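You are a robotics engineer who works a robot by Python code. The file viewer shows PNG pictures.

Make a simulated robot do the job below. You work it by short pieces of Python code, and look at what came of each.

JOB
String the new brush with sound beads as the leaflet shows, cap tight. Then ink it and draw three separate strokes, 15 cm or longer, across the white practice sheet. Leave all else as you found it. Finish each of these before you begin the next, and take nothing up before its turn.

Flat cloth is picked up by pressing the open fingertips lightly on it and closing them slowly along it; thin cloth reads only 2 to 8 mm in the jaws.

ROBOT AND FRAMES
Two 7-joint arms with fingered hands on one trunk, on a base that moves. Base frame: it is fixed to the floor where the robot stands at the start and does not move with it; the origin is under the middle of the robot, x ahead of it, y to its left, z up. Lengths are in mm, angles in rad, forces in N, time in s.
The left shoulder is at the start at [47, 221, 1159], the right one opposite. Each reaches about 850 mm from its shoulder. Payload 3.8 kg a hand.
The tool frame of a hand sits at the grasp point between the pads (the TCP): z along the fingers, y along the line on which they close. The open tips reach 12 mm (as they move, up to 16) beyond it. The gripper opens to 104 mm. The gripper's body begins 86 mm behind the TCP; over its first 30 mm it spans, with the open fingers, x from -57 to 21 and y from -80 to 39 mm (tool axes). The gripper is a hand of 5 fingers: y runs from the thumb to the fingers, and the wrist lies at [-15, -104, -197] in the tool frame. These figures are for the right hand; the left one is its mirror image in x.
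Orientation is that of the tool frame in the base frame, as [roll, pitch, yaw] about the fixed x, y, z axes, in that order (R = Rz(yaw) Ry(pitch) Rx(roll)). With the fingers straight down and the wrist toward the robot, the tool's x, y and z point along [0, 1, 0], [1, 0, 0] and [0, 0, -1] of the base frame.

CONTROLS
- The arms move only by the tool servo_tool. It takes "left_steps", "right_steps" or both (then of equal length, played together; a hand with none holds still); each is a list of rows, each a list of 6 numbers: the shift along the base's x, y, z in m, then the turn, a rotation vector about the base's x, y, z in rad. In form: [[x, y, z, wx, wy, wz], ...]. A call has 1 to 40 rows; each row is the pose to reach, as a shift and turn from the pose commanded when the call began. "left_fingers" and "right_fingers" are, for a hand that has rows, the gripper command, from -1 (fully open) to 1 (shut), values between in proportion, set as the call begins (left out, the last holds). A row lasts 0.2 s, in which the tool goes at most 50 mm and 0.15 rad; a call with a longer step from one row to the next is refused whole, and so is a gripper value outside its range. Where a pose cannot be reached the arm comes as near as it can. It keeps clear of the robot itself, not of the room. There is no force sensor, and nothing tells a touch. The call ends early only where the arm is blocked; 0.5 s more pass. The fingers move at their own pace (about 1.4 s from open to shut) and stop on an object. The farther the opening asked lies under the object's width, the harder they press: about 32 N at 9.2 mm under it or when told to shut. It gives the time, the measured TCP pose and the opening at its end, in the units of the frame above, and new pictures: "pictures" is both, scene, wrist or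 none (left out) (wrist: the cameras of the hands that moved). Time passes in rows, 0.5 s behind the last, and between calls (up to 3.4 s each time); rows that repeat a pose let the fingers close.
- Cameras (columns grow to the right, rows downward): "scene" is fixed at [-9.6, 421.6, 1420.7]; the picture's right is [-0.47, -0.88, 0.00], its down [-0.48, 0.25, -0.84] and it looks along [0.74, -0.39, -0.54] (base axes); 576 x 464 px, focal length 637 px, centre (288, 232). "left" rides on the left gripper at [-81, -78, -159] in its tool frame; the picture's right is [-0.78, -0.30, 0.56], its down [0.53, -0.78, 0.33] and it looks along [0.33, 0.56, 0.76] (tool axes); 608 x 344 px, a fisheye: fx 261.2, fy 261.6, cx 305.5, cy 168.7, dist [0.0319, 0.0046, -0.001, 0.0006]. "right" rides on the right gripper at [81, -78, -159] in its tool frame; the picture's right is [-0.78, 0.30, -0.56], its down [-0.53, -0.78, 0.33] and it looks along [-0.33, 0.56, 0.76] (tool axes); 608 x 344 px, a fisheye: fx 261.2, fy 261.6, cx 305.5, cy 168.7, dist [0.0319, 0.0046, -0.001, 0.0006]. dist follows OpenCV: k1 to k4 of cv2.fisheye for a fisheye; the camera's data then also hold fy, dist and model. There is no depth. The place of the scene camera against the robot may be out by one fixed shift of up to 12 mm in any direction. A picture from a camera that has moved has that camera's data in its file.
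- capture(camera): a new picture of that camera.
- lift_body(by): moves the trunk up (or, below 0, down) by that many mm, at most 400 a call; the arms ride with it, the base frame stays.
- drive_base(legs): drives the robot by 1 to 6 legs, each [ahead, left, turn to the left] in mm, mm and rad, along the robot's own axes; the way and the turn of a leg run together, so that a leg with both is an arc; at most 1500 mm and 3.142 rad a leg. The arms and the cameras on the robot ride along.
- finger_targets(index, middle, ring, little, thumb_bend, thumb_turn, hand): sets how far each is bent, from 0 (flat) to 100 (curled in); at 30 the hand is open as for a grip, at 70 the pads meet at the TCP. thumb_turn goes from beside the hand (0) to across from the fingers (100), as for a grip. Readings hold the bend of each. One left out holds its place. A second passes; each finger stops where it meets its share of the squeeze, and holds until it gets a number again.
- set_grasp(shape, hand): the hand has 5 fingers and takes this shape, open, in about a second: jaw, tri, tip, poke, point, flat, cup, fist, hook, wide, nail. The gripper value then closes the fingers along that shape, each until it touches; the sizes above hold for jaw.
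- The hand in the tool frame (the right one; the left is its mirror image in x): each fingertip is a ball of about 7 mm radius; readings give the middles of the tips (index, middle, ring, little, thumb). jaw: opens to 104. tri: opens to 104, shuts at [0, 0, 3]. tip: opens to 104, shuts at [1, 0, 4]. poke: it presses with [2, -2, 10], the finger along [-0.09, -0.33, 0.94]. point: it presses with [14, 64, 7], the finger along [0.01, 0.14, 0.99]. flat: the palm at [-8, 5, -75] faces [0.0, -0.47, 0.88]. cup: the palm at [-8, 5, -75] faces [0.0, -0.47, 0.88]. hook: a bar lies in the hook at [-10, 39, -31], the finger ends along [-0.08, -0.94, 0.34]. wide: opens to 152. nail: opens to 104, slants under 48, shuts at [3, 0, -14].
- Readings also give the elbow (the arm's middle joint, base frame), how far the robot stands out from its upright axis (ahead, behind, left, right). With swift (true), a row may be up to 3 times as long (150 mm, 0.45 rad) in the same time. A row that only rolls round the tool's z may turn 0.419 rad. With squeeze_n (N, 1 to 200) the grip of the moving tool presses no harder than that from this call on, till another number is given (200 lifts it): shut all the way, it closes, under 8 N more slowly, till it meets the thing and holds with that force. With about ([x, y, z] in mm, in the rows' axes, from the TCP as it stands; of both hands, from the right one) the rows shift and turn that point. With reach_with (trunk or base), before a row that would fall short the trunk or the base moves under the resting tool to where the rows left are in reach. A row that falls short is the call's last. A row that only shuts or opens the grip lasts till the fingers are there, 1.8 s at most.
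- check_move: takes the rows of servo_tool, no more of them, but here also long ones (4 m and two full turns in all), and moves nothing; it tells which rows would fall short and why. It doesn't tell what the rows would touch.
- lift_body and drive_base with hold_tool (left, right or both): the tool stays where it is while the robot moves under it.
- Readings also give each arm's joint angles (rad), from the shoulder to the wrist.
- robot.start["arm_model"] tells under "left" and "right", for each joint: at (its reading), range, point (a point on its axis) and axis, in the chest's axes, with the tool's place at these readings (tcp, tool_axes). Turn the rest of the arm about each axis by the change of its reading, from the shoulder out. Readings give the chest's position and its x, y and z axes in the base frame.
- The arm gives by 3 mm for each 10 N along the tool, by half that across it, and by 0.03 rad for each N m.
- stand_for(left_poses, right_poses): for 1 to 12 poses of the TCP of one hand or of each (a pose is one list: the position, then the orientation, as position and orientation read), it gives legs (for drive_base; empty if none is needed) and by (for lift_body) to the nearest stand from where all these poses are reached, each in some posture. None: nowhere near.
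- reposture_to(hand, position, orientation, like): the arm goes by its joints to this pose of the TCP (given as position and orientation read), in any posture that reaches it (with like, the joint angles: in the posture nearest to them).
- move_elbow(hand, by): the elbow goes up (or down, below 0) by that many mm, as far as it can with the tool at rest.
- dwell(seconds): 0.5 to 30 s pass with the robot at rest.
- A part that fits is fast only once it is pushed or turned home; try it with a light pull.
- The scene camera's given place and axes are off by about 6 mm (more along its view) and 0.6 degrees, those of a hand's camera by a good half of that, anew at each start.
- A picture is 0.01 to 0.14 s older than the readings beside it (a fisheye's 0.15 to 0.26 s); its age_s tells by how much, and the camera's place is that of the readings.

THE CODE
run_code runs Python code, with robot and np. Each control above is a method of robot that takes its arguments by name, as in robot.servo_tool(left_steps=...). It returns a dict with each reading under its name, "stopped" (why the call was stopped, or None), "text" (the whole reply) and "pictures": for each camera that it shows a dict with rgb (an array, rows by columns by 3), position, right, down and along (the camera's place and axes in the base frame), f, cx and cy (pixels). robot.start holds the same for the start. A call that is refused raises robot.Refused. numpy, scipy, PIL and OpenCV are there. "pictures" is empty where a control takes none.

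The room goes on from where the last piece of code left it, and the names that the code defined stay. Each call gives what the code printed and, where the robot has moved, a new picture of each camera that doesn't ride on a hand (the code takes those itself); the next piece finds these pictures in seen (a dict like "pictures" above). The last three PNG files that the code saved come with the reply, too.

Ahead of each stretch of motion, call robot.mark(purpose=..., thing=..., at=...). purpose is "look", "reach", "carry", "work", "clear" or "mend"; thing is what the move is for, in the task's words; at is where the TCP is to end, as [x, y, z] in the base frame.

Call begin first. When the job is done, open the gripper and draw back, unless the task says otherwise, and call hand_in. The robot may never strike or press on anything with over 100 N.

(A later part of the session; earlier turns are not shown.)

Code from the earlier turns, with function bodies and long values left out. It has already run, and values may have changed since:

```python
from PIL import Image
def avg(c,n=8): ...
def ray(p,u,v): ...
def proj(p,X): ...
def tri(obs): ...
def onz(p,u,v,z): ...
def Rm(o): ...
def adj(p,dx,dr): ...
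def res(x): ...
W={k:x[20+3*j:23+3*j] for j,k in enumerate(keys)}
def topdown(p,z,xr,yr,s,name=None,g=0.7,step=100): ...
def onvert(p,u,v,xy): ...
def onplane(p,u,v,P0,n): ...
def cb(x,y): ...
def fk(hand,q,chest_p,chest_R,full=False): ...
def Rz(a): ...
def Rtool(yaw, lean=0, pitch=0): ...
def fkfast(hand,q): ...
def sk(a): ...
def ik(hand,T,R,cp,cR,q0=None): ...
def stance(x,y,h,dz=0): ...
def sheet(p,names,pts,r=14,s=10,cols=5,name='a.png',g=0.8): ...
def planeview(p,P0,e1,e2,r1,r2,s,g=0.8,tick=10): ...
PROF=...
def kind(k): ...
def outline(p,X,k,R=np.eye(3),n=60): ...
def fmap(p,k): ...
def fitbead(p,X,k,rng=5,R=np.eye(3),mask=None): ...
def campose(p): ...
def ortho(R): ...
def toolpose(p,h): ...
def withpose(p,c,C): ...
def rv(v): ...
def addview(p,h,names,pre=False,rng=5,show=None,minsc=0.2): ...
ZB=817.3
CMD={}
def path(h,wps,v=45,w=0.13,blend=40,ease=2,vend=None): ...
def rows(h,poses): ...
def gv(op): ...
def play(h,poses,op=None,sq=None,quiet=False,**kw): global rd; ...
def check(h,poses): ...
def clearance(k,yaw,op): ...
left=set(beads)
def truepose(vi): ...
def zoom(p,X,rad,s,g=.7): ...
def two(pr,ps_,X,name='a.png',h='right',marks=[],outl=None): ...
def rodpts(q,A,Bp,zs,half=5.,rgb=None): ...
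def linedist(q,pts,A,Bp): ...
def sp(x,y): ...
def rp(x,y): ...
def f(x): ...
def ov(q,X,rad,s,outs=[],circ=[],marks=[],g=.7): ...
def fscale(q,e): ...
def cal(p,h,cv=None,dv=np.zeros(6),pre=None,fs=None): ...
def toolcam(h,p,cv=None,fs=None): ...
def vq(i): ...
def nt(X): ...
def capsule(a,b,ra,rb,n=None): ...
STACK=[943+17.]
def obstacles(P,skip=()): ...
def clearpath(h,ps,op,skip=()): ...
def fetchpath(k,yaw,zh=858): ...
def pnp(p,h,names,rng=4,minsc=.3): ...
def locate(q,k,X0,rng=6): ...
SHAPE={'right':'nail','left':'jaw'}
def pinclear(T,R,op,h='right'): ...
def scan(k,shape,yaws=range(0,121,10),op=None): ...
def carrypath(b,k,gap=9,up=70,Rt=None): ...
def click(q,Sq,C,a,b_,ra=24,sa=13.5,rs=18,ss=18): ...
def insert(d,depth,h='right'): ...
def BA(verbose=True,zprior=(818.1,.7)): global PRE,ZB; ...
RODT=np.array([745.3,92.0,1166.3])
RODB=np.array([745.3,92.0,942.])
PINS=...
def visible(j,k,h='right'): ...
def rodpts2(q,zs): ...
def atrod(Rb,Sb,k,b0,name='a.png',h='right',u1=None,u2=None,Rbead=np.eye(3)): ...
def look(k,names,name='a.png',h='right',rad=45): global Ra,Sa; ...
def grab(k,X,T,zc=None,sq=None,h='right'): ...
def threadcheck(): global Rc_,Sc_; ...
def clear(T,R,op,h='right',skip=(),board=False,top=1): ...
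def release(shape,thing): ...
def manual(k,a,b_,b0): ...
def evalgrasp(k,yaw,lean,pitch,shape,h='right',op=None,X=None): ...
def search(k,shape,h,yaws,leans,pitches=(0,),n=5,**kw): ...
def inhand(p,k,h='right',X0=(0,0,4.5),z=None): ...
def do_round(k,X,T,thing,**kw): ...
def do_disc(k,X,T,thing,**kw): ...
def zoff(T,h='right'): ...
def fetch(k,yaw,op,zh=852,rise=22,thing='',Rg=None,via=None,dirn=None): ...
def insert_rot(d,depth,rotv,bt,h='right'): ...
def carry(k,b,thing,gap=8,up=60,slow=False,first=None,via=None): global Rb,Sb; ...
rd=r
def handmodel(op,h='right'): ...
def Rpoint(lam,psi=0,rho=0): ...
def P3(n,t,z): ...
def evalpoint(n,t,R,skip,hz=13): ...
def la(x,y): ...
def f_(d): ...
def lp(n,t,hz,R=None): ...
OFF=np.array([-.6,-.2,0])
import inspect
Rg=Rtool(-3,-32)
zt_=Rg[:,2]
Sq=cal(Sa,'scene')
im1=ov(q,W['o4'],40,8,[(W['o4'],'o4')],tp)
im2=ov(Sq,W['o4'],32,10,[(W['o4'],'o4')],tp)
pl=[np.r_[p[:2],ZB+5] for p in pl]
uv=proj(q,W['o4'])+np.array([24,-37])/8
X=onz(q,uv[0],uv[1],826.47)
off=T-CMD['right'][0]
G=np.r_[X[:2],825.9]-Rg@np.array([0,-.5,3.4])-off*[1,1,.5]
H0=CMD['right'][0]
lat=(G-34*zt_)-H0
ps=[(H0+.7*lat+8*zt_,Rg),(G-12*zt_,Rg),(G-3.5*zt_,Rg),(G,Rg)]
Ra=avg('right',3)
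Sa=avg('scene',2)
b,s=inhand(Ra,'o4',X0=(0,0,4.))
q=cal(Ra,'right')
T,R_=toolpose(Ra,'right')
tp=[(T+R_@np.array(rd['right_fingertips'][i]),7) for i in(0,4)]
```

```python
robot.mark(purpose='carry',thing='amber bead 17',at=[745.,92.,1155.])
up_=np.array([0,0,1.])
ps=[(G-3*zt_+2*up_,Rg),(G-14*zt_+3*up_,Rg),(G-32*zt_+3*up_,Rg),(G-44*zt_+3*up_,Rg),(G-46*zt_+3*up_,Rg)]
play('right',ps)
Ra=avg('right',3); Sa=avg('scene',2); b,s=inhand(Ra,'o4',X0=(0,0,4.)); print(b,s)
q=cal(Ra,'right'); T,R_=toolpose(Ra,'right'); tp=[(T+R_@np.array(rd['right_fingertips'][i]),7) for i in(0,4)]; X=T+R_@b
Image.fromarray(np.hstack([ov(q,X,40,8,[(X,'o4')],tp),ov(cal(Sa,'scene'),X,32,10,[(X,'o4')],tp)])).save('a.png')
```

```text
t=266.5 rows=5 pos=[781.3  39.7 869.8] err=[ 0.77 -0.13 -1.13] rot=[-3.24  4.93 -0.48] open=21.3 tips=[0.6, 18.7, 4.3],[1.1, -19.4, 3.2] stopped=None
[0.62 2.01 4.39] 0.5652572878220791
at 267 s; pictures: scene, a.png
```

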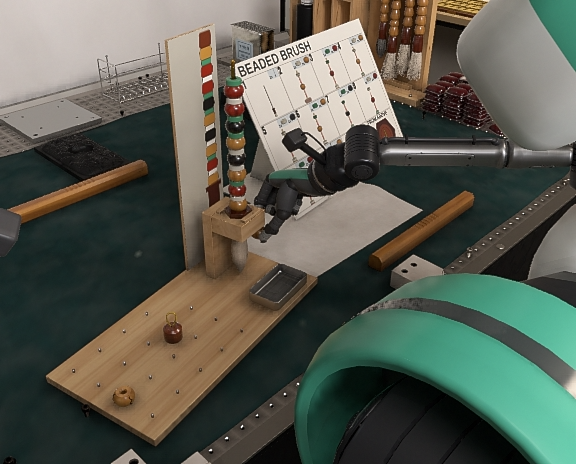

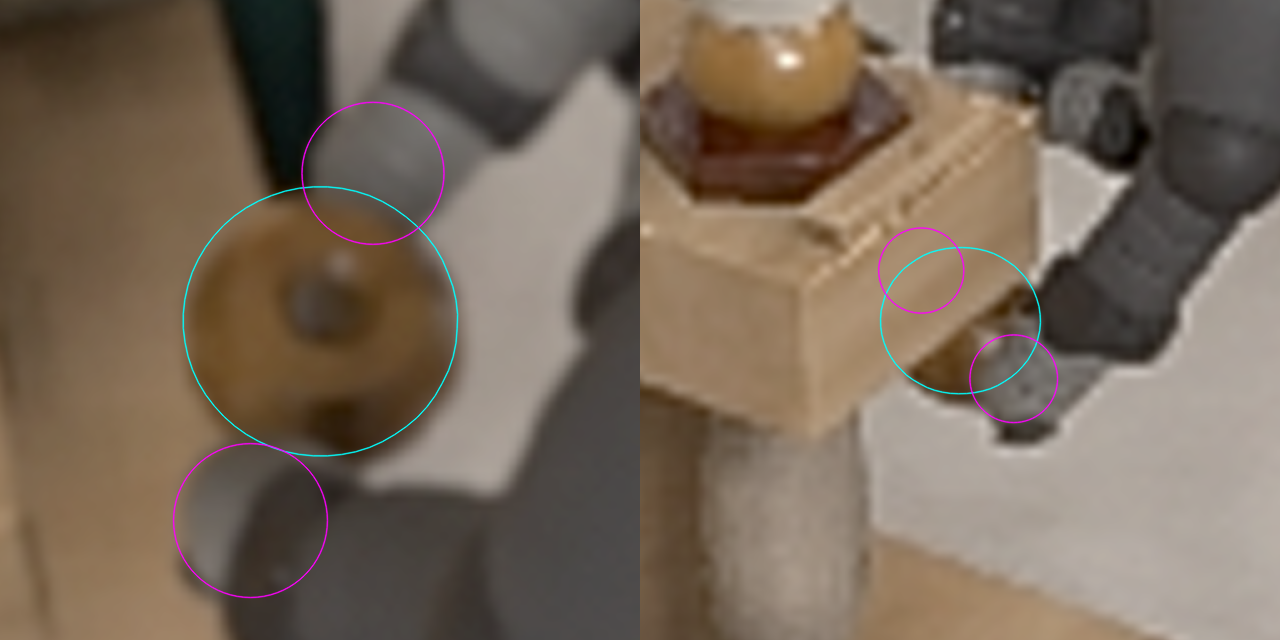

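```python
print((proj(q,X+[0,0,8.5])-proj(q,X))*8,(proj(q,X-[0,0,8.5])-proj(q,X))*8)
ring=lambda z,r:[X+[r*np.cos(a),r*np.sin(a),z] for a in np.linspace(0,6.283,12,endpoint=False)]
Ra=avg('right',8); q=cal(Ra,'right')
Image.fromarray(np.hstack([ov(q,X,22,14.5,[],[],[],g=.6),ov(q,X,22,14.5,[(X,'o4')],[],ring(8.5,5)+[X,X-[0,0,8.5]],g=.6)])).save('a.png')
for yw in (0,15,30,50):
    RT=Rtool(yw,-32); H=RODT+[0,0,16.5]-RT@b
    print(yw,clear(H-[0,0,31],RT,104,top=2),clear(H-[0,0,31],RT,24,top=2),check('right',[(H,RT)])[:150])
```

```text
[  3.76 -37.73] [-3.47 34.92]
0 [(12.9, 'strip', 'index'), (18.8, 'rod', 'curl')] [(3.9, 'stack', 'index'), (6.8, 'rod', 'index')] every row is in reach
right fingertips at the last pose, as now bent (base frame): [[763.0, 90.0, 1183.0], [741.0, 52.0, 1229.0], [738.0, 34.0, 1226.0
15 [(3.8, 'strip', 'index'), (18.8, 'rod', 'curl')] [(3.9, 'stack', 'index'), (6.8, 'rod', 'index')] every row is in reach
right fingertips at the last pose, as now bent (base frame): [[763.0, 94.0, 1183.0], [751.0, 52.0, 1229.0], [753.0, 34.0, 1226.0
30 [(-2.1, 'strip', 'index'), (18.8, 'rod', 'curl')] [(3.9, 'stack', 'index'), (6.8, 'rod', 'index')] every row is in reach
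right fingertips at the last pose, as now bent (base frame): [[761.0, 98.0, 1183.0], [761.0, 54.0, 1229.0], [768.0, 37.0, 1226.0
50 [(-2.6, 'strip', 'index'), (18.8, 'rod', 'curl')] [(3.9, 'stack', 'index'), (6.8, 'rod', 'index')] every row is in reach
right fingertips at the last pose, as now bent (base frame): [[758.0, 103.0, 1183.0], [773.0, 61.0, 1229.0], [785.0, 47.0, 1226.
at 267 s; pictures: scene, a.png
```

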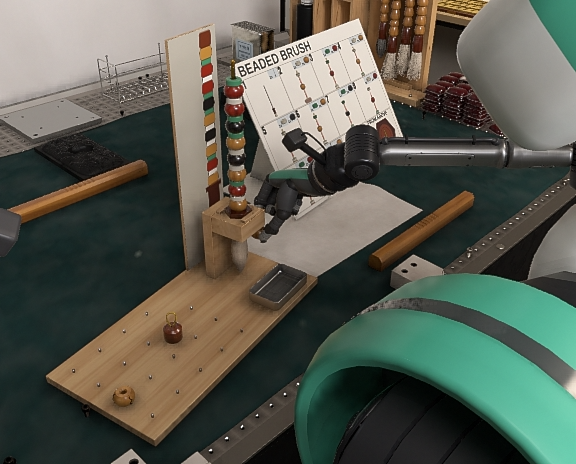

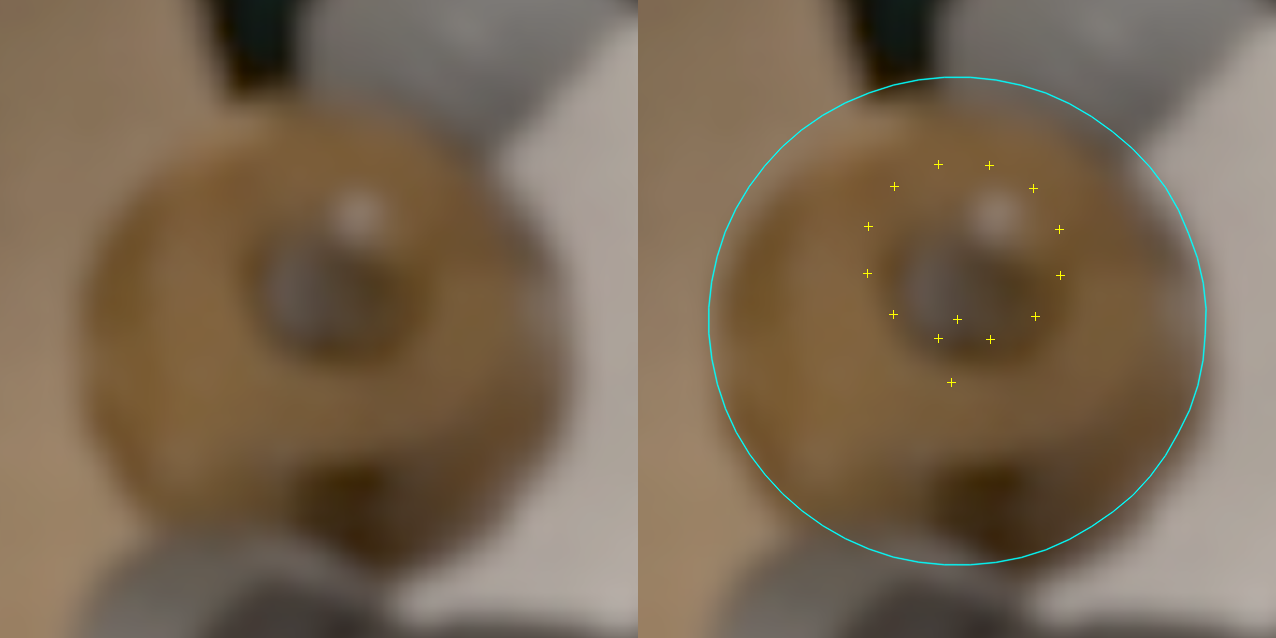

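```python
left.discard('o4'); b=np.array([.3,.6,4.6])
RT=Rtool(35,-32); H=RODT+[0,0,16.5]-RT@b-np.array([-.3,-.5,0]); zt=H[2]+30
ps=path('right',[(G-125*zt_,Rg),(np.array([748,5,zt]),Rtool(25,-32)),(np.r_[H[:2],zt],RT),(H+[0,0,9],RT)],blend=[45,50,16])
ps+=[(H+[0,0,2],RT),(H,RT),(H,RT)]
c=clearpath('right',ps,24); print(c)
ch=check('right',ps); assert ch.startswith('every'),ch
assert min(c[:-4])[0]>8
play('right',ps)
Rb=avg('right',4); Sb=avg('scene',4)
d,q,Sq=atrod(Rb,Sb,'o4',b)
Image.fromarray(np.clip(Rb['rgb'],0,255).astype(np.uint8)).resize((1216,688),Image.BICUBIC).save('b.png')
```

```text
[(25.2, 'block', 'thumb'), (28.0, 'block', 'thumb'), (37.7, 'block', 'thumb'), (50.3, 'block', 'thumb'), (71.8, 'stack', 'thumb'), (71.7, 'stack', 'index'), (67.5, 'stack', 'index'), (65.5, 'stack', 'index'), (66.3, 'rod', 'index'), (44.3, 'rod', 'index'), (35.2, 'rod', 'index'), (22.6, 'rod', 'index'), (17.0, 'rod', 'index'), (15.5, 'rod', 'index'), (15.5, 'rod', 'index')]
t=269.6 rows=15 pos=[ 748.2   89.3 1187.6] err=[ 1.55 -0.65  1.06] rot=[ 1.51  0.44 -1.98] open=20.7 tips=[0.4, 19.6, 4.2],[1.1, -19.4, 3.2] stopped=None
true-cmd [-0.51 -0.61  0.91] rod lean [0.01 0.03] bead-rod [-0.21  0.93 16.99] in tool [0.79 1.22 5.43] err [0.02 0.12] [-0.11 -0.07] scores 0.72 0.78 2 0 2
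at 270 s; pictures: scene, a.png, b.png
```

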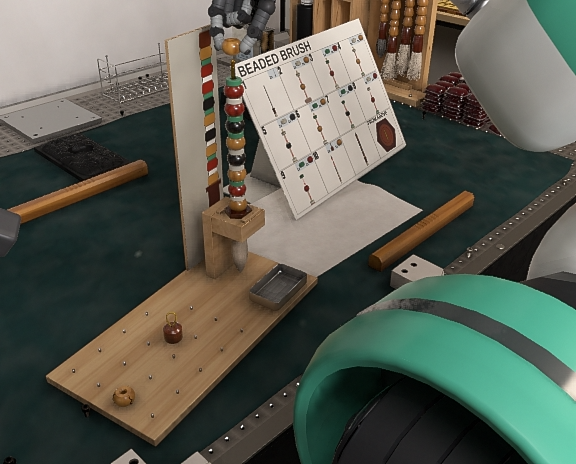

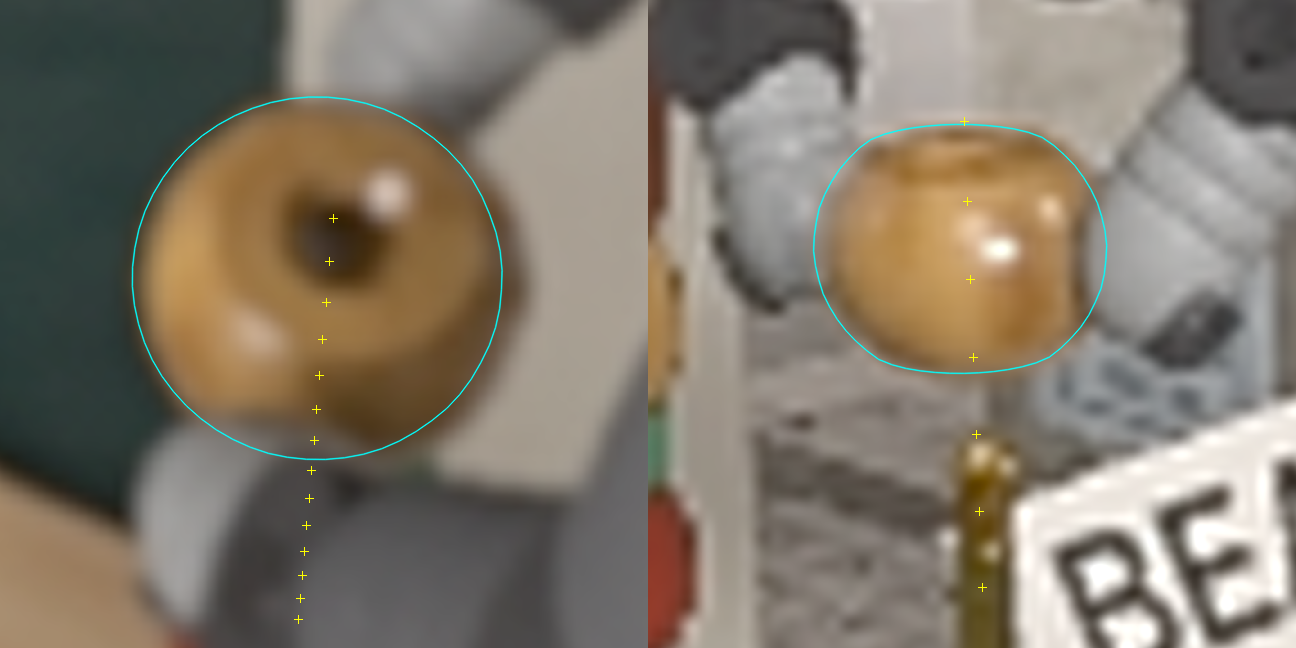

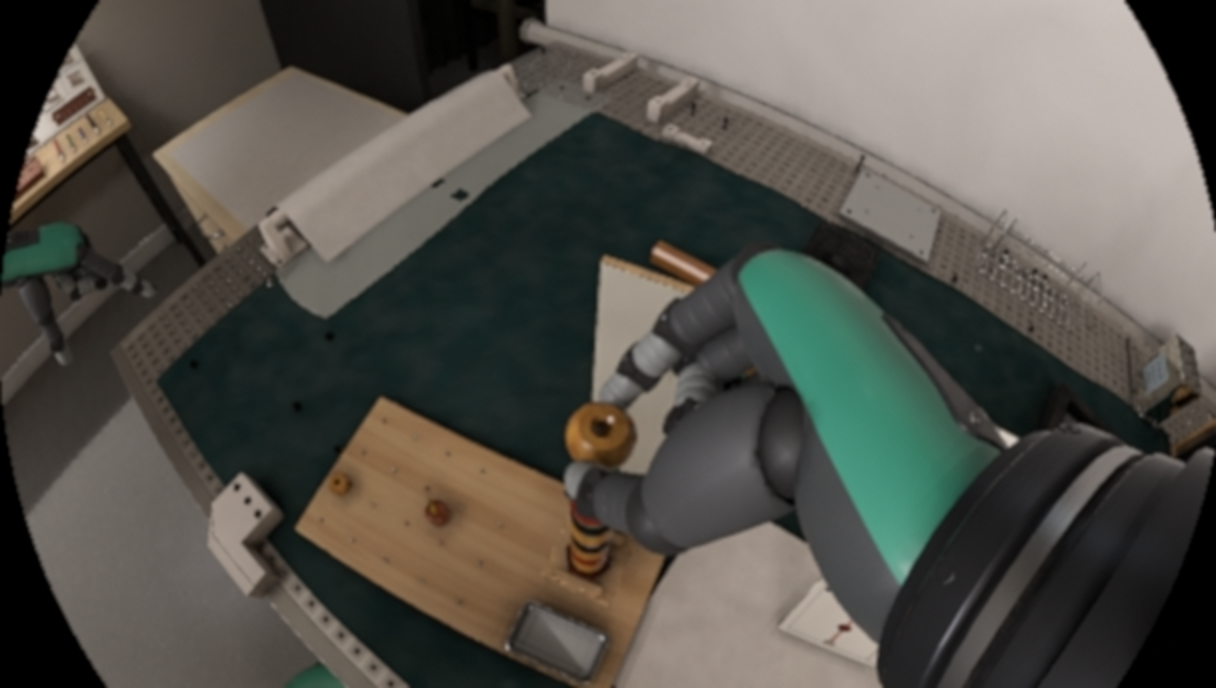

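```python
insert(-np.array([.1,.5]),d[2]+12.5); threadcheck()
```

```text
t=271.0 rows=5 pos=[ 747.    88.7 1156.8] err=[ 0.45 -0.75 -0.26] rot=[ 4.79  2.74 -1.98] open=20.8 tips=[0.4, 19.6, 4.2],[0.0, -18.9, 2.7] stopped=None
at 271 s; pictures: scene, a.png
```

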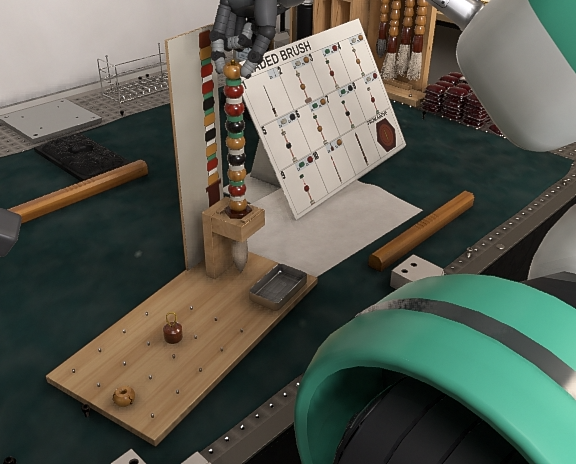

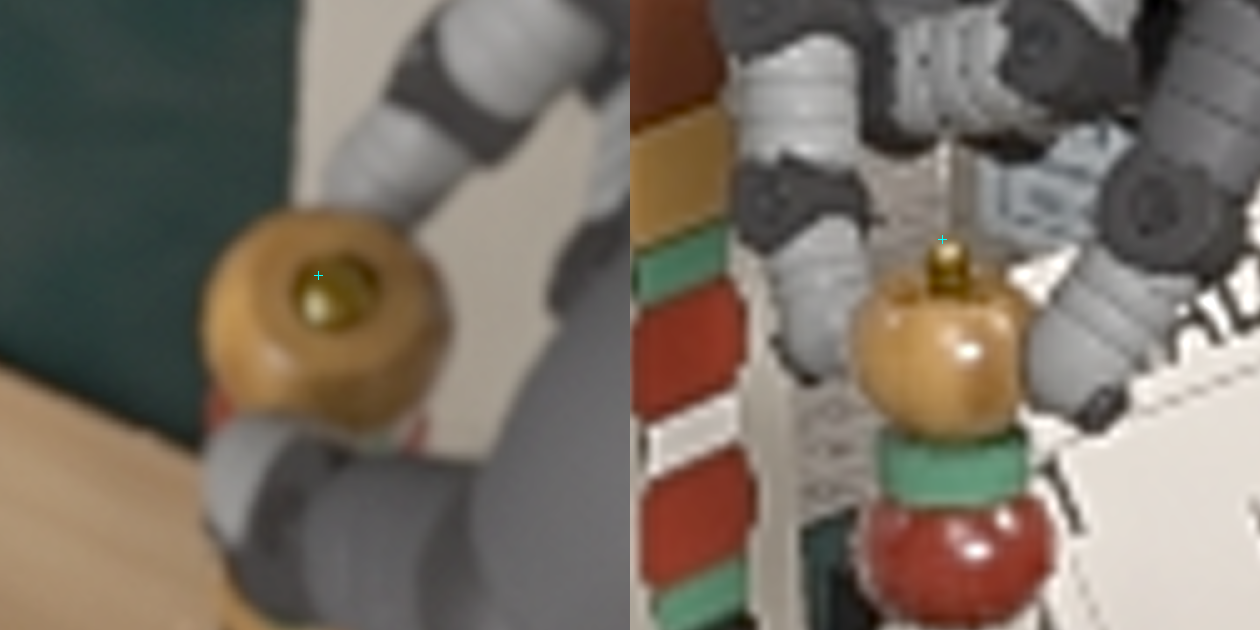

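```python
STACK[0]=1159
C=np.r_[RODT[:2],1176.]
for y0 in (80,90,100,110,120):
    s=check('right',[(C+[0,0,30],Rtool(50)),(C,Rtool(y0))]+[(C,Rtool(y)) for y in range(y0-15,-91,-15)])
    print(y0,s[:420].replace('\n',' | '))
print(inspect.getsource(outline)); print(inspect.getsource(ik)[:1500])
```

```text
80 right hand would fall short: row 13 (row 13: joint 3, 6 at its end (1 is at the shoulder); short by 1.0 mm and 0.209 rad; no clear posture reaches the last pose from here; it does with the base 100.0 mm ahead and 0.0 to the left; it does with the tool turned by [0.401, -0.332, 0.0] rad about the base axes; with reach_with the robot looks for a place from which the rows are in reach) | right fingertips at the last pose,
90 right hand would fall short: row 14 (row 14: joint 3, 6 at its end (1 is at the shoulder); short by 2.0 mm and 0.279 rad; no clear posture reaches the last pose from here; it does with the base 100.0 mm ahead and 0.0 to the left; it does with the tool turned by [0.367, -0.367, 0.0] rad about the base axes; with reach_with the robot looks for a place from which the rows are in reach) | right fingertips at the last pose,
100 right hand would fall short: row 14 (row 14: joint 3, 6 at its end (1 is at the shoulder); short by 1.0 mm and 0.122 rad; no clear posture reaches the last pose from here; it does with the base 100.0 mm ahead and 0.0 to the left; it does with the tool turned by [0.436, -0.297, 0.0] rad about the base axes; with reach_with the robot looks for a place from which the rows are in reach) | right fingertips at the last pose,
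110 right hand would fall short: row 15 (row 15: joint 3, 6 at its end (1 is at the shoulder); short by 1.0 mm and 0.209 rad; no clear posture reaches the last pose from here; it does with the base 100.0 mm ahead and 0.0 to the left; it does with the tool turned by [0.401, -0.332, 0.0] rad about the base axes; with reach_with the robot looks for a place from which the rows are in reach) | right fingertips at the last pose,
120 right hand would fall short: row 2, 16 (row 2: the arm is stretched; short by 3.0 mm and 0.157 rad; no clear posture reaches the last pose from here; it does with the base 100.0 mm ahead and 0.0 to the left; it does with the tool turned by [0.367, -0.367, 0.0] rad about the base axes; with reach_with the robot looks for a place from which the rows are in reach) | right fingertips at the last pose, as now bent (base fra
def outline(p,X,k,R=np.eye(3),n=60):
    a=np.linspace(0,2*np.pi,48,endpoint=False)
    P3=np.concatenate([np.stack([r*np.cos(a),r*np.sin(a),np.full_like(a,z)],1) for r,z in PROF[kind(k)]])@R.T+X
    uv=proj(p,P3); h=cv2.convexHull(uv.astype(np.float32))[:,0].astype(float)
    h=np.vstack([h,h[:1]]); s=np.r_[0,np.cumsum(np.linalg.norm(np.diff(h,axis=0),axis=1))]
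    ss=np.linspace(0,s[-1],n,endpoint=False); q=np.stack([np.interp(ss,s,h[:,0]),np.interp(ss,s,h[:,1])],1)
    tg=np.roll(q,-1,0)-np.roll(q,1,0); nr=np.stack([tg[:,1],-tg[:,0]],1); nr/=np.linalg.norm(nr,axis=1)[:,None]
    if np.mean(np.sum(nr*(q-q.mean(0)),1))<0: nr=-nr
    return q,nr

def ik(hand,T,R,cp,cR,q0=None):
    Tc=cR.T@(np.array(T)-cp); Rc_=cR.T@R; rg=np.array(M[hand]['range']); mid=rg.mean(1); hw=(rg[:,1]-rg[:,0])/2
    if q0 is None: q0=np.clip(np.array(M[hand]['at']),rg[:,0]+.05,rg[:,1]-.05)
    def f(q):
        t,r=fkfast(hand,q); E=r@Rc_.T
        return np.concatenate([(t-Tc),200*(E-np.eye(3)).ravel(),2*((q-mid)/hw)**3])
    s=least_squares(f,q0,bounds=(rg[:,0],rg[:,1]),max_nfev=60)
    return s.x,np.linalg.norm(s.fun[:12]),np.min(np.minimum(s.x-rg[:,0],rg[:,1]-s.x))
at 271 s; pictures: scene
```

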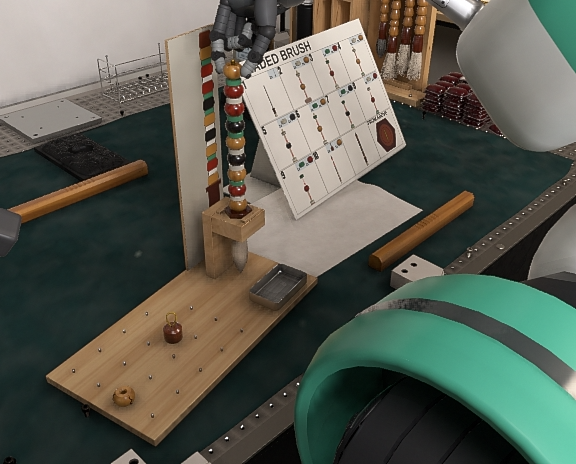

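```python
print(PROF['cap'],W['cap'],nt(W['cap'])); print(sorted([(round(float(np.linalg.norm(p[:2]-W['cap'][:2])),1),round(float(np.degrees(np.arctan2(*(p[:2]-W['cap'][:2])[::-1]))))) for p in PINS])[:6])
Rg=Rtool(55); Hv=np.r_[W['cap'][:2]-OFF[:2],872.]; T0,R0_=CMD['right']; e=np.array([-.766,.643,0])
ps=[(T0+[0,0,5],R0_)]
sv=CMD['right']; CMD['right']=list(ps[0])
ps+=path('right',[(T0+6*e+[0,0,36],R0_),(T0+125*e+[0,0,32],Rtool(45,-8)),(Hv+[0,0,90]+10*e,Rg),(Hv+[0,0,7],Rg)],blend=[16,55,45]); CMD['right']=sv
ps+=[(Hv+[0,0,1.5],Rg),(Hv,Rg)]
c=clearpath('right',ps,48); print(c); ch=check('right',ps); print(ch[:60])
assert min(c[1:])[0]>6 and ch.startswith('every')
robot.mark(purpose='clear',thing='amber bead 17',at=[*map(float,T0)])
play('right',[(T0,R0_)],op=48)
robot.mark(purpose='reach',thing='cap',at=[*map(float,W['cap'][:2]),832.])
play('right',ps)
rd=robot.set_grasp(shape='tri',hand='right'); SHAPE['right']='tri'; print(rd['right_fingertips'],rd['right_opening'],rd['right_bend'])
X,T,R_=look('cap',['oX'],rad=60)
```

```text
[(12.3, -9.5), (12.3, 7.5), (7, 12.5)] [656.17 236.65 827.47] [-12.9 169.4 827.5]
[(24.0, -7), (31.6, -118), (34.6, 86), (38.9, 162), (65.8, -44), (66.8, 15)]
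[(10.4, 'stack', 'index'), (10.6, 'stack', 'index'), (17.6, 'stack', 'index'), (30.9, 'stack', 'index'), (45.5, 'rod', 'curl'), (58.8, 'rod', 'curl'), (67.5, 'stack', 'curl'), (71.0, 'stack', 'curl'), (77.8, 'stack', 'palm'), (74.4, 'stack', 'wrist'), (65.9, 'stack', 'wrist'), (56.2, 'cap', 'thumb'), (31.2, 'cap', 'thumb'), (21.1, 'cap', 'thumb'), (18.0, 'cap', 'thumb'), (17.3, 'cap', 'thumb')]
every row is in reach
right fingertips at the last pose, as 
t=273.0 rows=1 pos=[ 746.9   88.8 1156.8] err=[ 0.35 -0.65 -0.26] rot=[ 4.79  2.74 -1.98] open=46.8 tips=[0.1, 30.5, 4.7],[0.0, -31.6, 3.3] stopped=None
t=276.4 rows=16 pos=[658.5 235.8 870.2] err=[ 1.73 -1.05 -1.8 ] rot=[-1.63 -1.3  -1.73] open=46.8 tips=[0.1, 30.5, 4.7],[0.0, -31.6, 3.3] stopped=None
[[8.1, 58.7, 3.3], [-9.0, 52.0, 4.7], [-25.0, -7.1, -55.7], [-36.1, -7.2, -62.1], [0.3, -58.7, 0.8]] 91.9 [32.0, 35.0, 95.0, 96.0, 35.0, 98.0]
{'oX': 0.2, 'cap': 0.3} true-cmd [-0.25 -0.12 -2.  ] moved: scene [ 0.4  -0.77] 0.49 hand [ 0.13 -0.12] 0.41 in tool [ 0.03 -0.27 42.53] tip heights [48.7, 51.3]
at 278 s; pictures: scene, a.png
```

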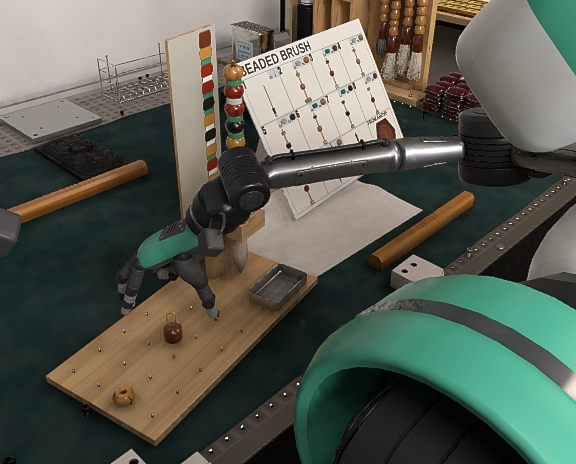

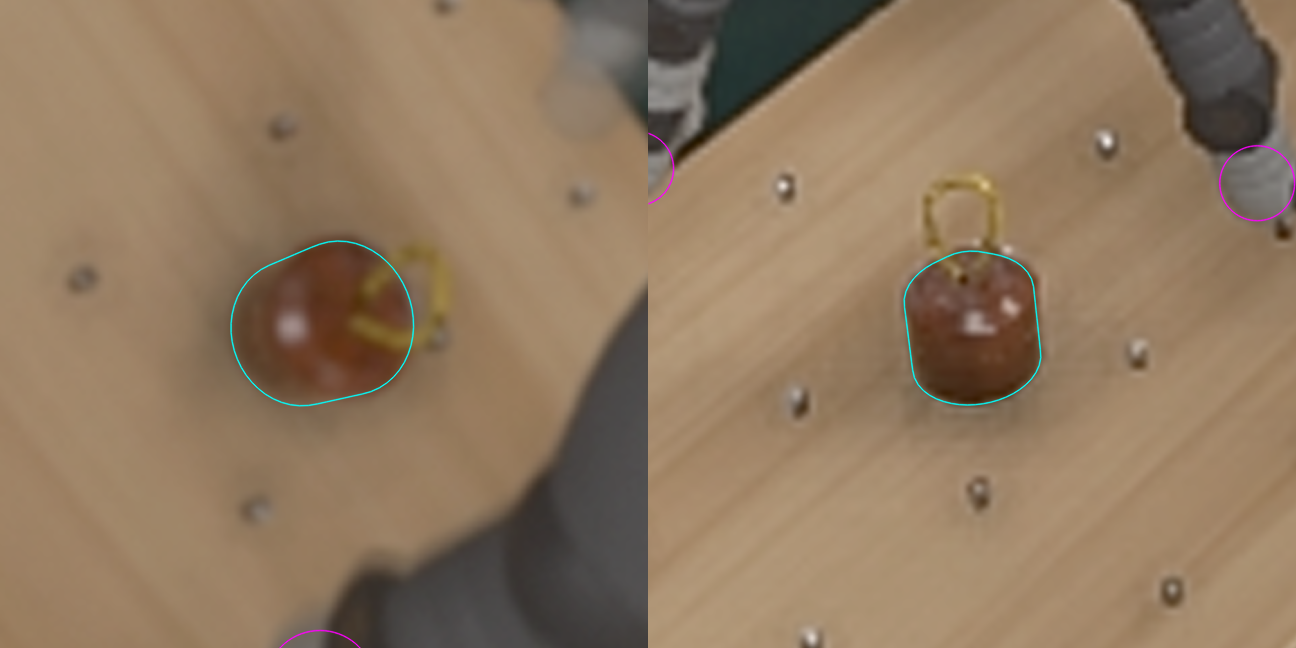

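```python
off=T-CMD['right'][0]; R=CMD['right'][1]; H0=CMD['right'][0]
G=np.r_[X[:2],0]-R@np.array([-.4,.8,0])-off; G[2]=833.3; dz=H0[2]-G[2]
ps=[(np.r_[G[:2]*.6+H0[:2]*.4,H0[2]-.12*dz],R)]+[(G+[0,0,f*dz],R) for f in(.62,.34,.13,.03,0)]
play('right',ps,op=37)
r=play('right',[(G,R)],op=0,sq=12); print(r['right_fingertips'])
Ra=avg('right',3); b,s=inhand(Ra,'cap',X0=(-.4,1,4.5)); print(b,s)
q=cal(Ra,'right'); T,R_=toolpose(Ra,'right'); tp=[(T+R_@np.array(rd['right_fingertips'][i]),7) for i in(0,1,4)]; Xc=T+R_@b
Image.fromarray(np.hstack([ov(q,Xc,50,6.4,[(Xc,'cap')],tp),ov(cal(avg('scene',2),'scene'),Xc,40,8,[(X,'cap')],tp)])).save('a.png')
```

```text
t=281.5 rows=6 pos=[656.9 236.3 833.1] err=[ 1.14  0.08 -0.2 ] rot=[-1.63 -1.3  -1.73] open=37.7 tips=[7.9, 25.7, 4.7],[0.3, -26.3, 3.8] stopped=None
t=283.3 rows=1 pos=[657.  236.2 833.1] err=[ 1.24 -0.02 -0.2 ] rot=[-0.66 -1.98 -1.73] open=20.1 tips=[9.5, 14.9, 4.1],[0.7, -17.0, 3.3] stopped=None
[[9.5, 14.9, 4.1], [-9.3, 15.9, 3.8], [-25.0, -7.0, -61.6], [-36.2, -7.6, -67.2], [0.7, -17.0, 3.3]]
[-0.47  1.18  4.5 ] 0.3667762341888858
at 283 s; pictures: scene, a.png
```

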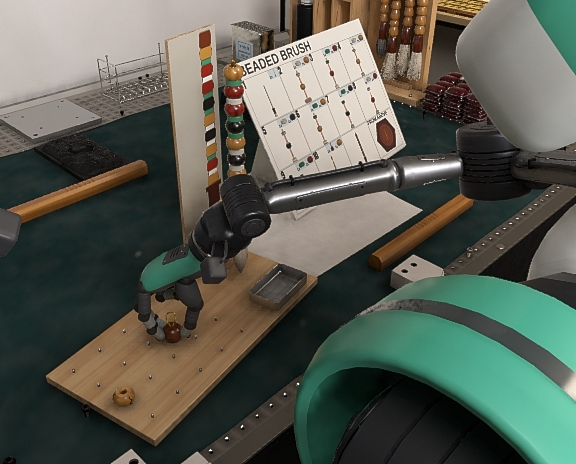

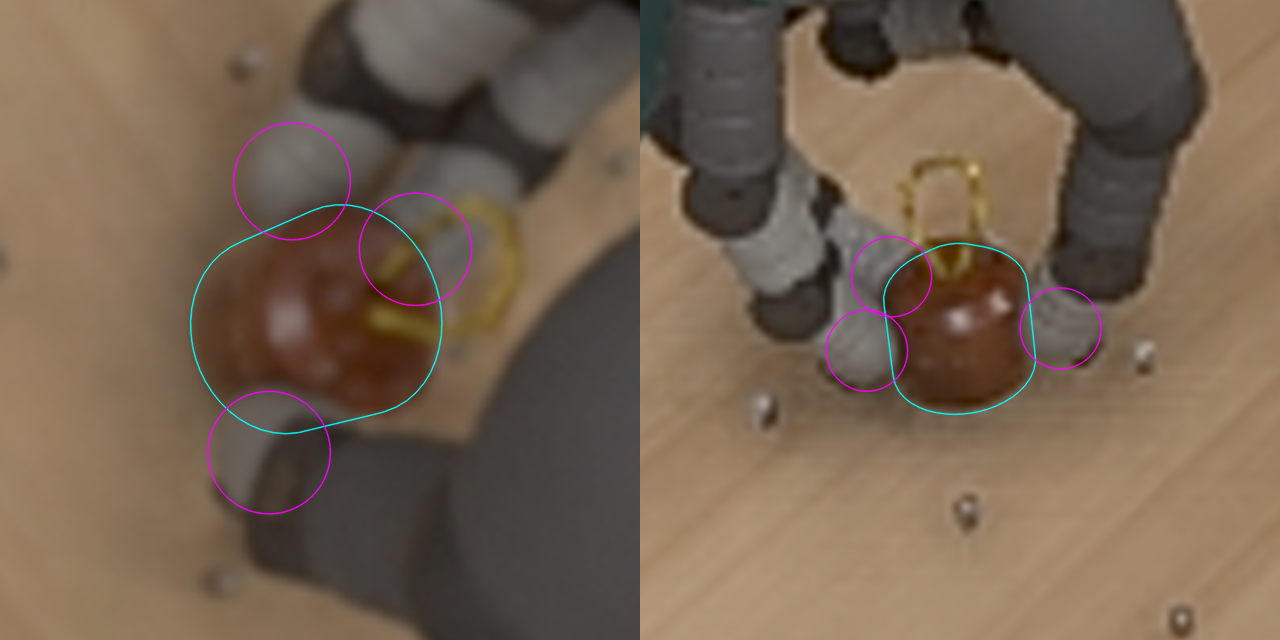

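```python
b=np.array([-.3,1.,4.6]); left.discard('cap'); RT=Rtool(92)
H=RODT+[0,0,17.5]-RT@b-np.array([-.4,-.4,.5]); T0,R0_=CMD['right']; zt=H[2]+30
ps=[(T0+[0,0,6],R0_)]; sv=CMD['right']; CMD['right']=list(ps[-1])
ps+=path('right',[(T0+[0,0,60],R0_),(np.r_[H[:2]+[-85,72],zt],Rtool(78)),(np.r_[H[:2],zt],RT),(H+[0,0,9],RT)],blend=[35,55,16]); CMD['right']=sv
ps+=[(H+[0,0,2],RT),(H,RT),(H,RT)]
c=clearpath('right',ps,24); print(c); ch=check('right',ps); print(ch[:200]); assert ch.startswith('every') and min(c[:-3])[0]>8
robot.mark(purpose='carry',thing='cap',at=[745.,92.,1174.])
play('right',ps)
Rb=avg('right',4); Sb=avg('scene',4)
d,q,Sq=atrod(Rb,Sb,'cap',b)
```

```text
[(60.0, 'stack', 'wrist'), (60.0, 'stack', 'wrist'), (59.3, 'stack', 'wrist'), (54.1, 'stack', 'wrist'), (46.3, 'stack', 'wrist'), (45.1, 'stack', 'wrist'), (54.4, 'stack', 'wrist'), (63.7, 'stack', 'palm'), (73.8, 'stack', 'curl'), (74.7, 'stack', 'curl'), (83.6, 'stack', 'thumb'), (64.1, 'stack', 'thumb'), (42.9, 'rod', 'thumb'), (35.5, 'rod', 'thumb'), (23.0, 'rod', 'index'), (17.2, 'rod', 'index'), (15.7, 'rod', 'index'), (15.7, 'rod', 'index')]
every row is in reach
right fingertips at the last pose, as now bent (base frame): [[738.0, 105.0, 1184.0], [756.0, 107.0, 1185.0], [772.0, 84.0, 1249.0], [783.0, 84.0, 1255.0], [748.0, 73.0, 1185.0]]
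t=287.0 rows=18 pos=[ 746.3   91.6 1188.1] err=[0.86 0.21 0.2 ] rot=[ 0.7  -2.98 -1.31] open=19.9 tips=[9.5, 14.9, 4.1],[1.2, -17.7, 1.8] stopped=None
true-cmd [-1.89 -2.87 -1.85] rod lean [0. 0.] bead-rod [-2.68 -1.11 15.33] in tool [0.86 2.35 4.44] err [-0.24  0.14] [-0.3  -0.17] scores 0.42 0.44 1 0 0
at 287 s; pictures: scene, a.png
```

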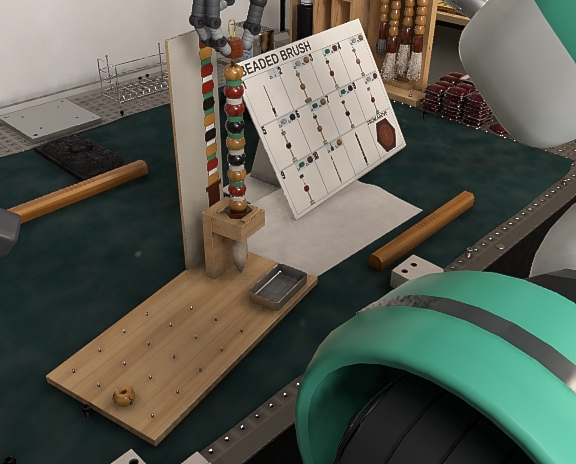

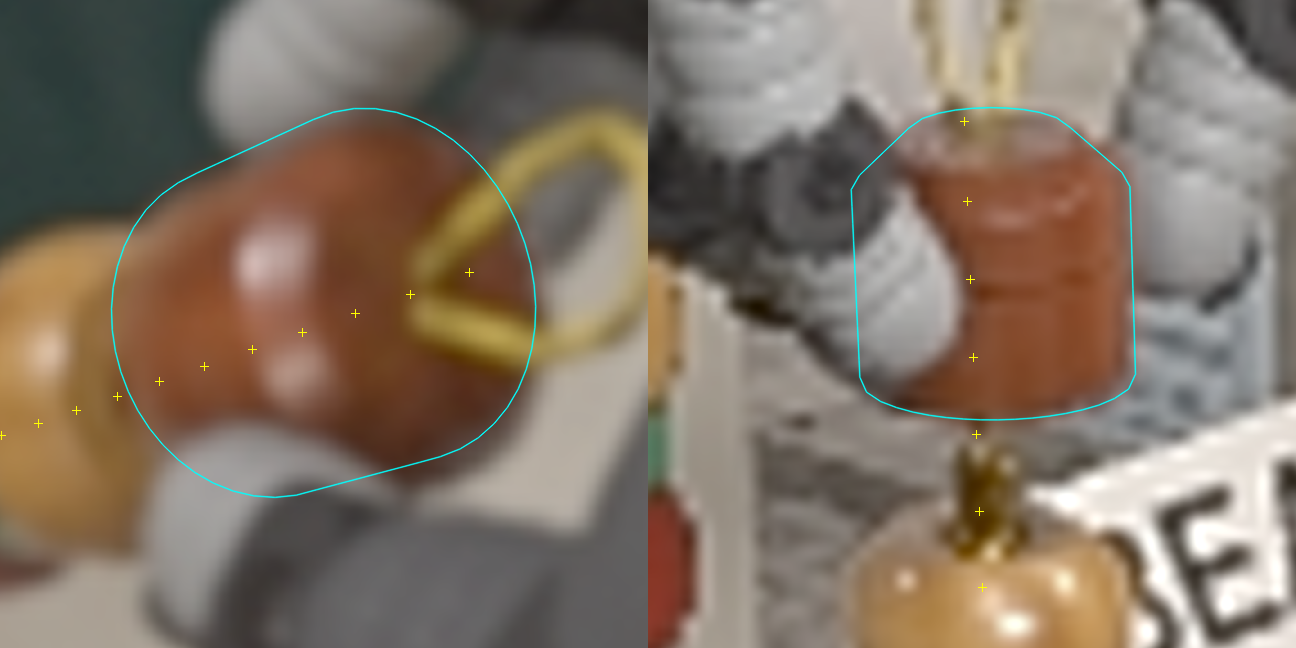

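```python
H0,R=CMD['right']; c0=H0+[.6,1.,0]
play('right',[(c0-[0,0,z],R) for z in(2.5,6,9.5,12.5,14,14)])
def capview(name='a.png'):
    global Rb,Sb,q,Sq
    Rb=avg('right',4); Sb=avg('scene',4); q=cal(Rb,'right'); Sq=cal(Sb,'scene')
    mk=[RODT+[0,0,z] for z in(-14.3,-7.3,0,7,14,28)]
    Image.fromarray(np.hstack([ov(q,RODT+[0,0,10],40,8.1,[],[],mk),ov(Sq,RODT+[0,0,10],27,12,[],[],mk)])).save(name)
capview()
```

```text
t=288.3 rows=6 pos=[ 746.7   91.7 1177.4] err=[ 0.66 -0.69  3.5 ] rot=[ 2.83 -6.91 -0.3 ] open=20.2 tips=[9.5, 14.9, 4.1],[1.2, -17.7, 1.8] stopped=None
at 288 s; pictures: scene, a.png
```

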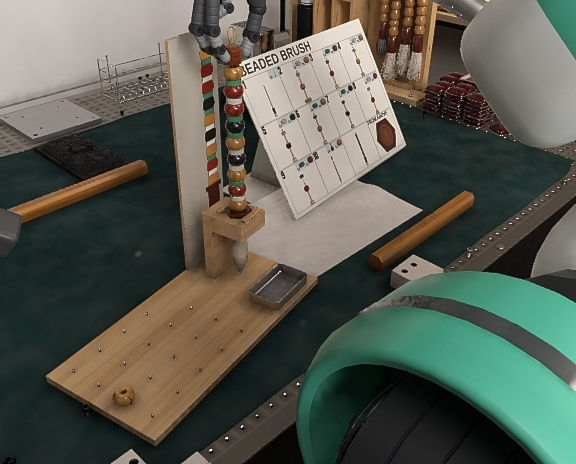

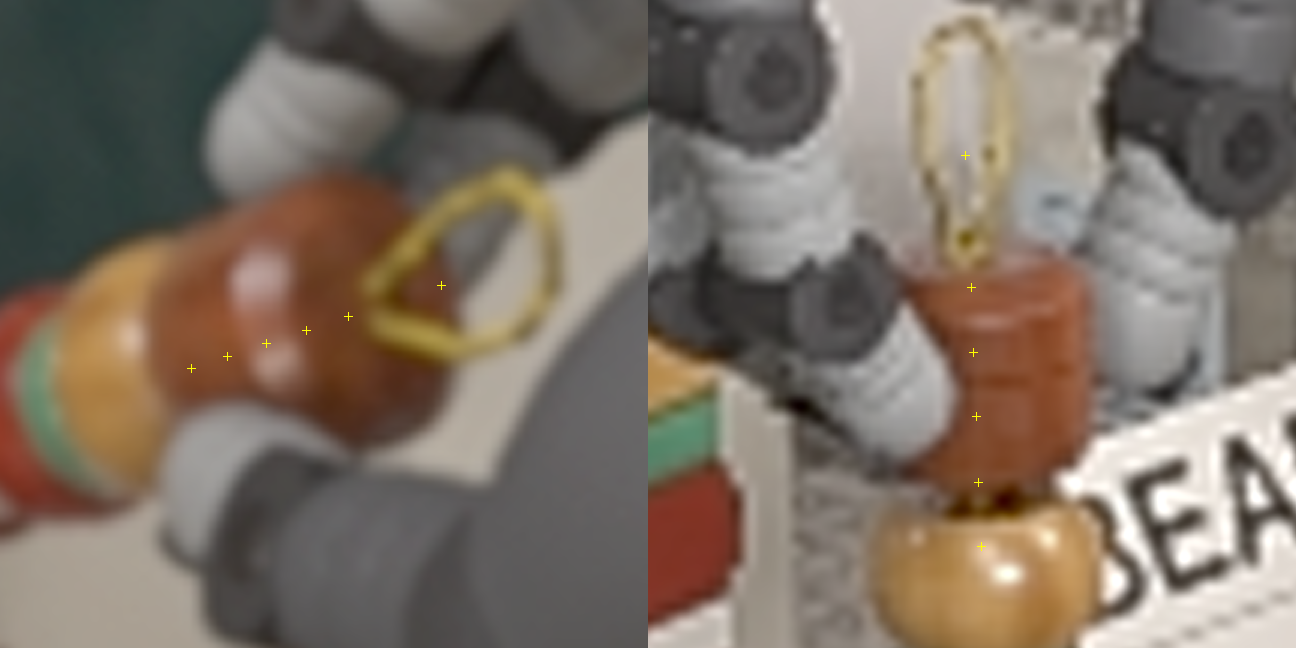

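```python
def turn(y0,y1,dz=0,step=15,sq=None,op=None,dxy=(0,0)):
    T0=CMD['right'][0]; n=1
    while True:
        i=np.arange(n); sp=np.minimum(1,np.minimum((i+1)/3,(n-i)/3))
        if sp.sum()*step>=abs(y1-y0): break
        n+=1
    f=np.cumsum(sp)/sp.sum()
    ps=[(T0+a*np.array([dxy[0],dxy[1],dz]),Rtool(y0+a*(y1-y0))) for a in f]
    ch=check('right',ps); assert ch.startswith('every'),ch
    return play('right',ps+[ps[-1]],sq=sq,op=op)
robot.mark(purpose='work',thing='cap',at=[*map(float,CMD['right'][0])])
r=turn(92,-48,step=8.4,sq=18); print(r['right_fingertips'],r['right_joint angles'])
capview()
```

```text
t=292.5 rows=20 pos=[ 747.7   90.2 1178.5] err=[ 1.66 -2.19  4.6 ] rot=[ 3.78 -3.32 -3.04] open=18.8 tips=[7.6, 14.5, 4.0],[0.1, -16.4, 3.3] stopped=None
[[7.6, 14.5, 4.0], [-10.4, 16.2, 3.2], [-25.2, -3.9, -66.6], [-37.5, -6.0, -71.2], [0.1, -16.4, 3.3]] [2.187, 0.138, -1.703, 0.93, 1.339, -1.965, 1.714]
at 293 s; pictures: scene, a.png
```

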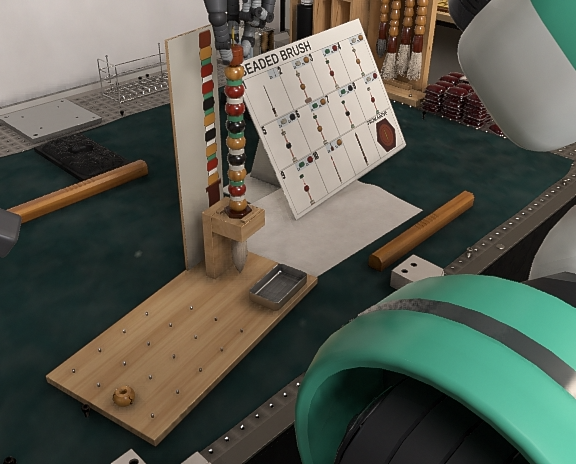

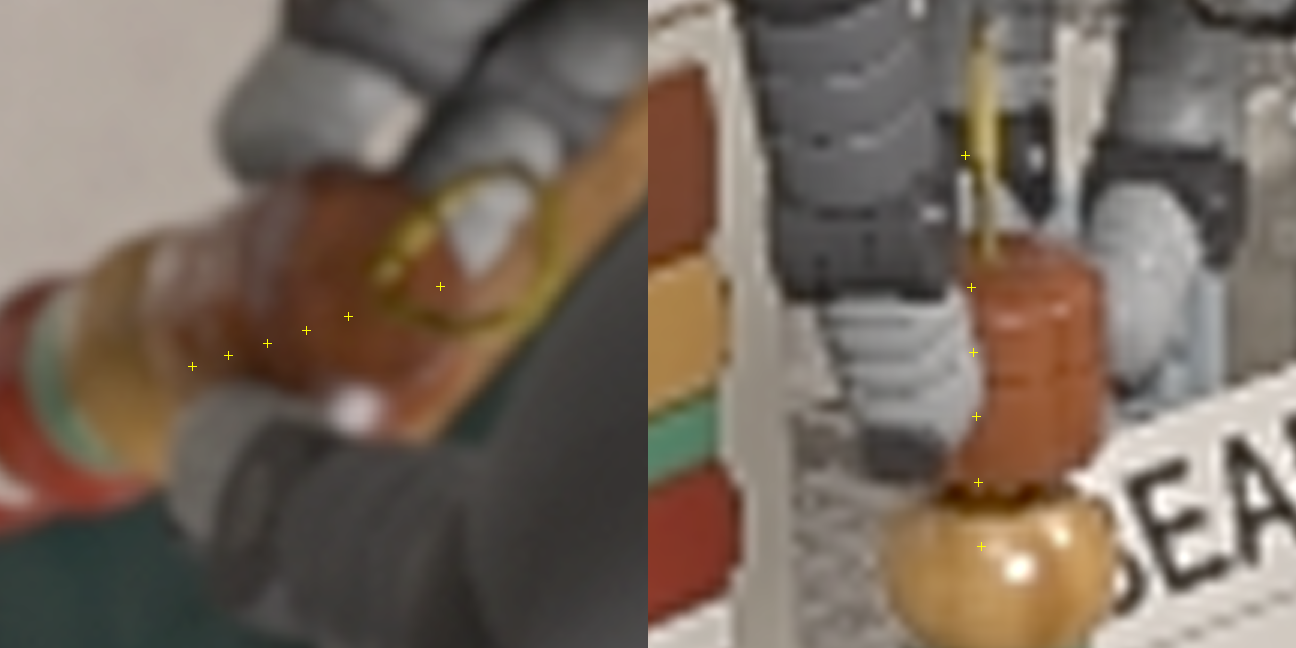

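```python
S1=avg('scene',8); Sq1=cal(S1,'scene')
im=np.hstack([ov(cal(Sa,'scene'),RODB+[0,0,0],27,12),ov(Sq1,RODB+[0,0,0],27,12)])
Image.fromarray(im).save('a.png')
Image.fromarray(np.hstack([ov(cal(Sa,'scene'),RODT+[0,0,-8],18,18,[],[],[RODT+[0,0,z] for z in(-15.8,-7.3,0)]),ov(Sq1,RODT+[0,0,-8],18,18,[],[],[RODT+[0,0,z] for z in(-15.8,-7.3,0)])])).save('b.png')
Image.fromarray(np.clip(Rb['rgb'],0,255).astype(np.uint8)).resize((1216,688),Image.BICUBIC).save('c.png')
```

```text
at 293 s; pictures: a.png, b.png, c.png
```

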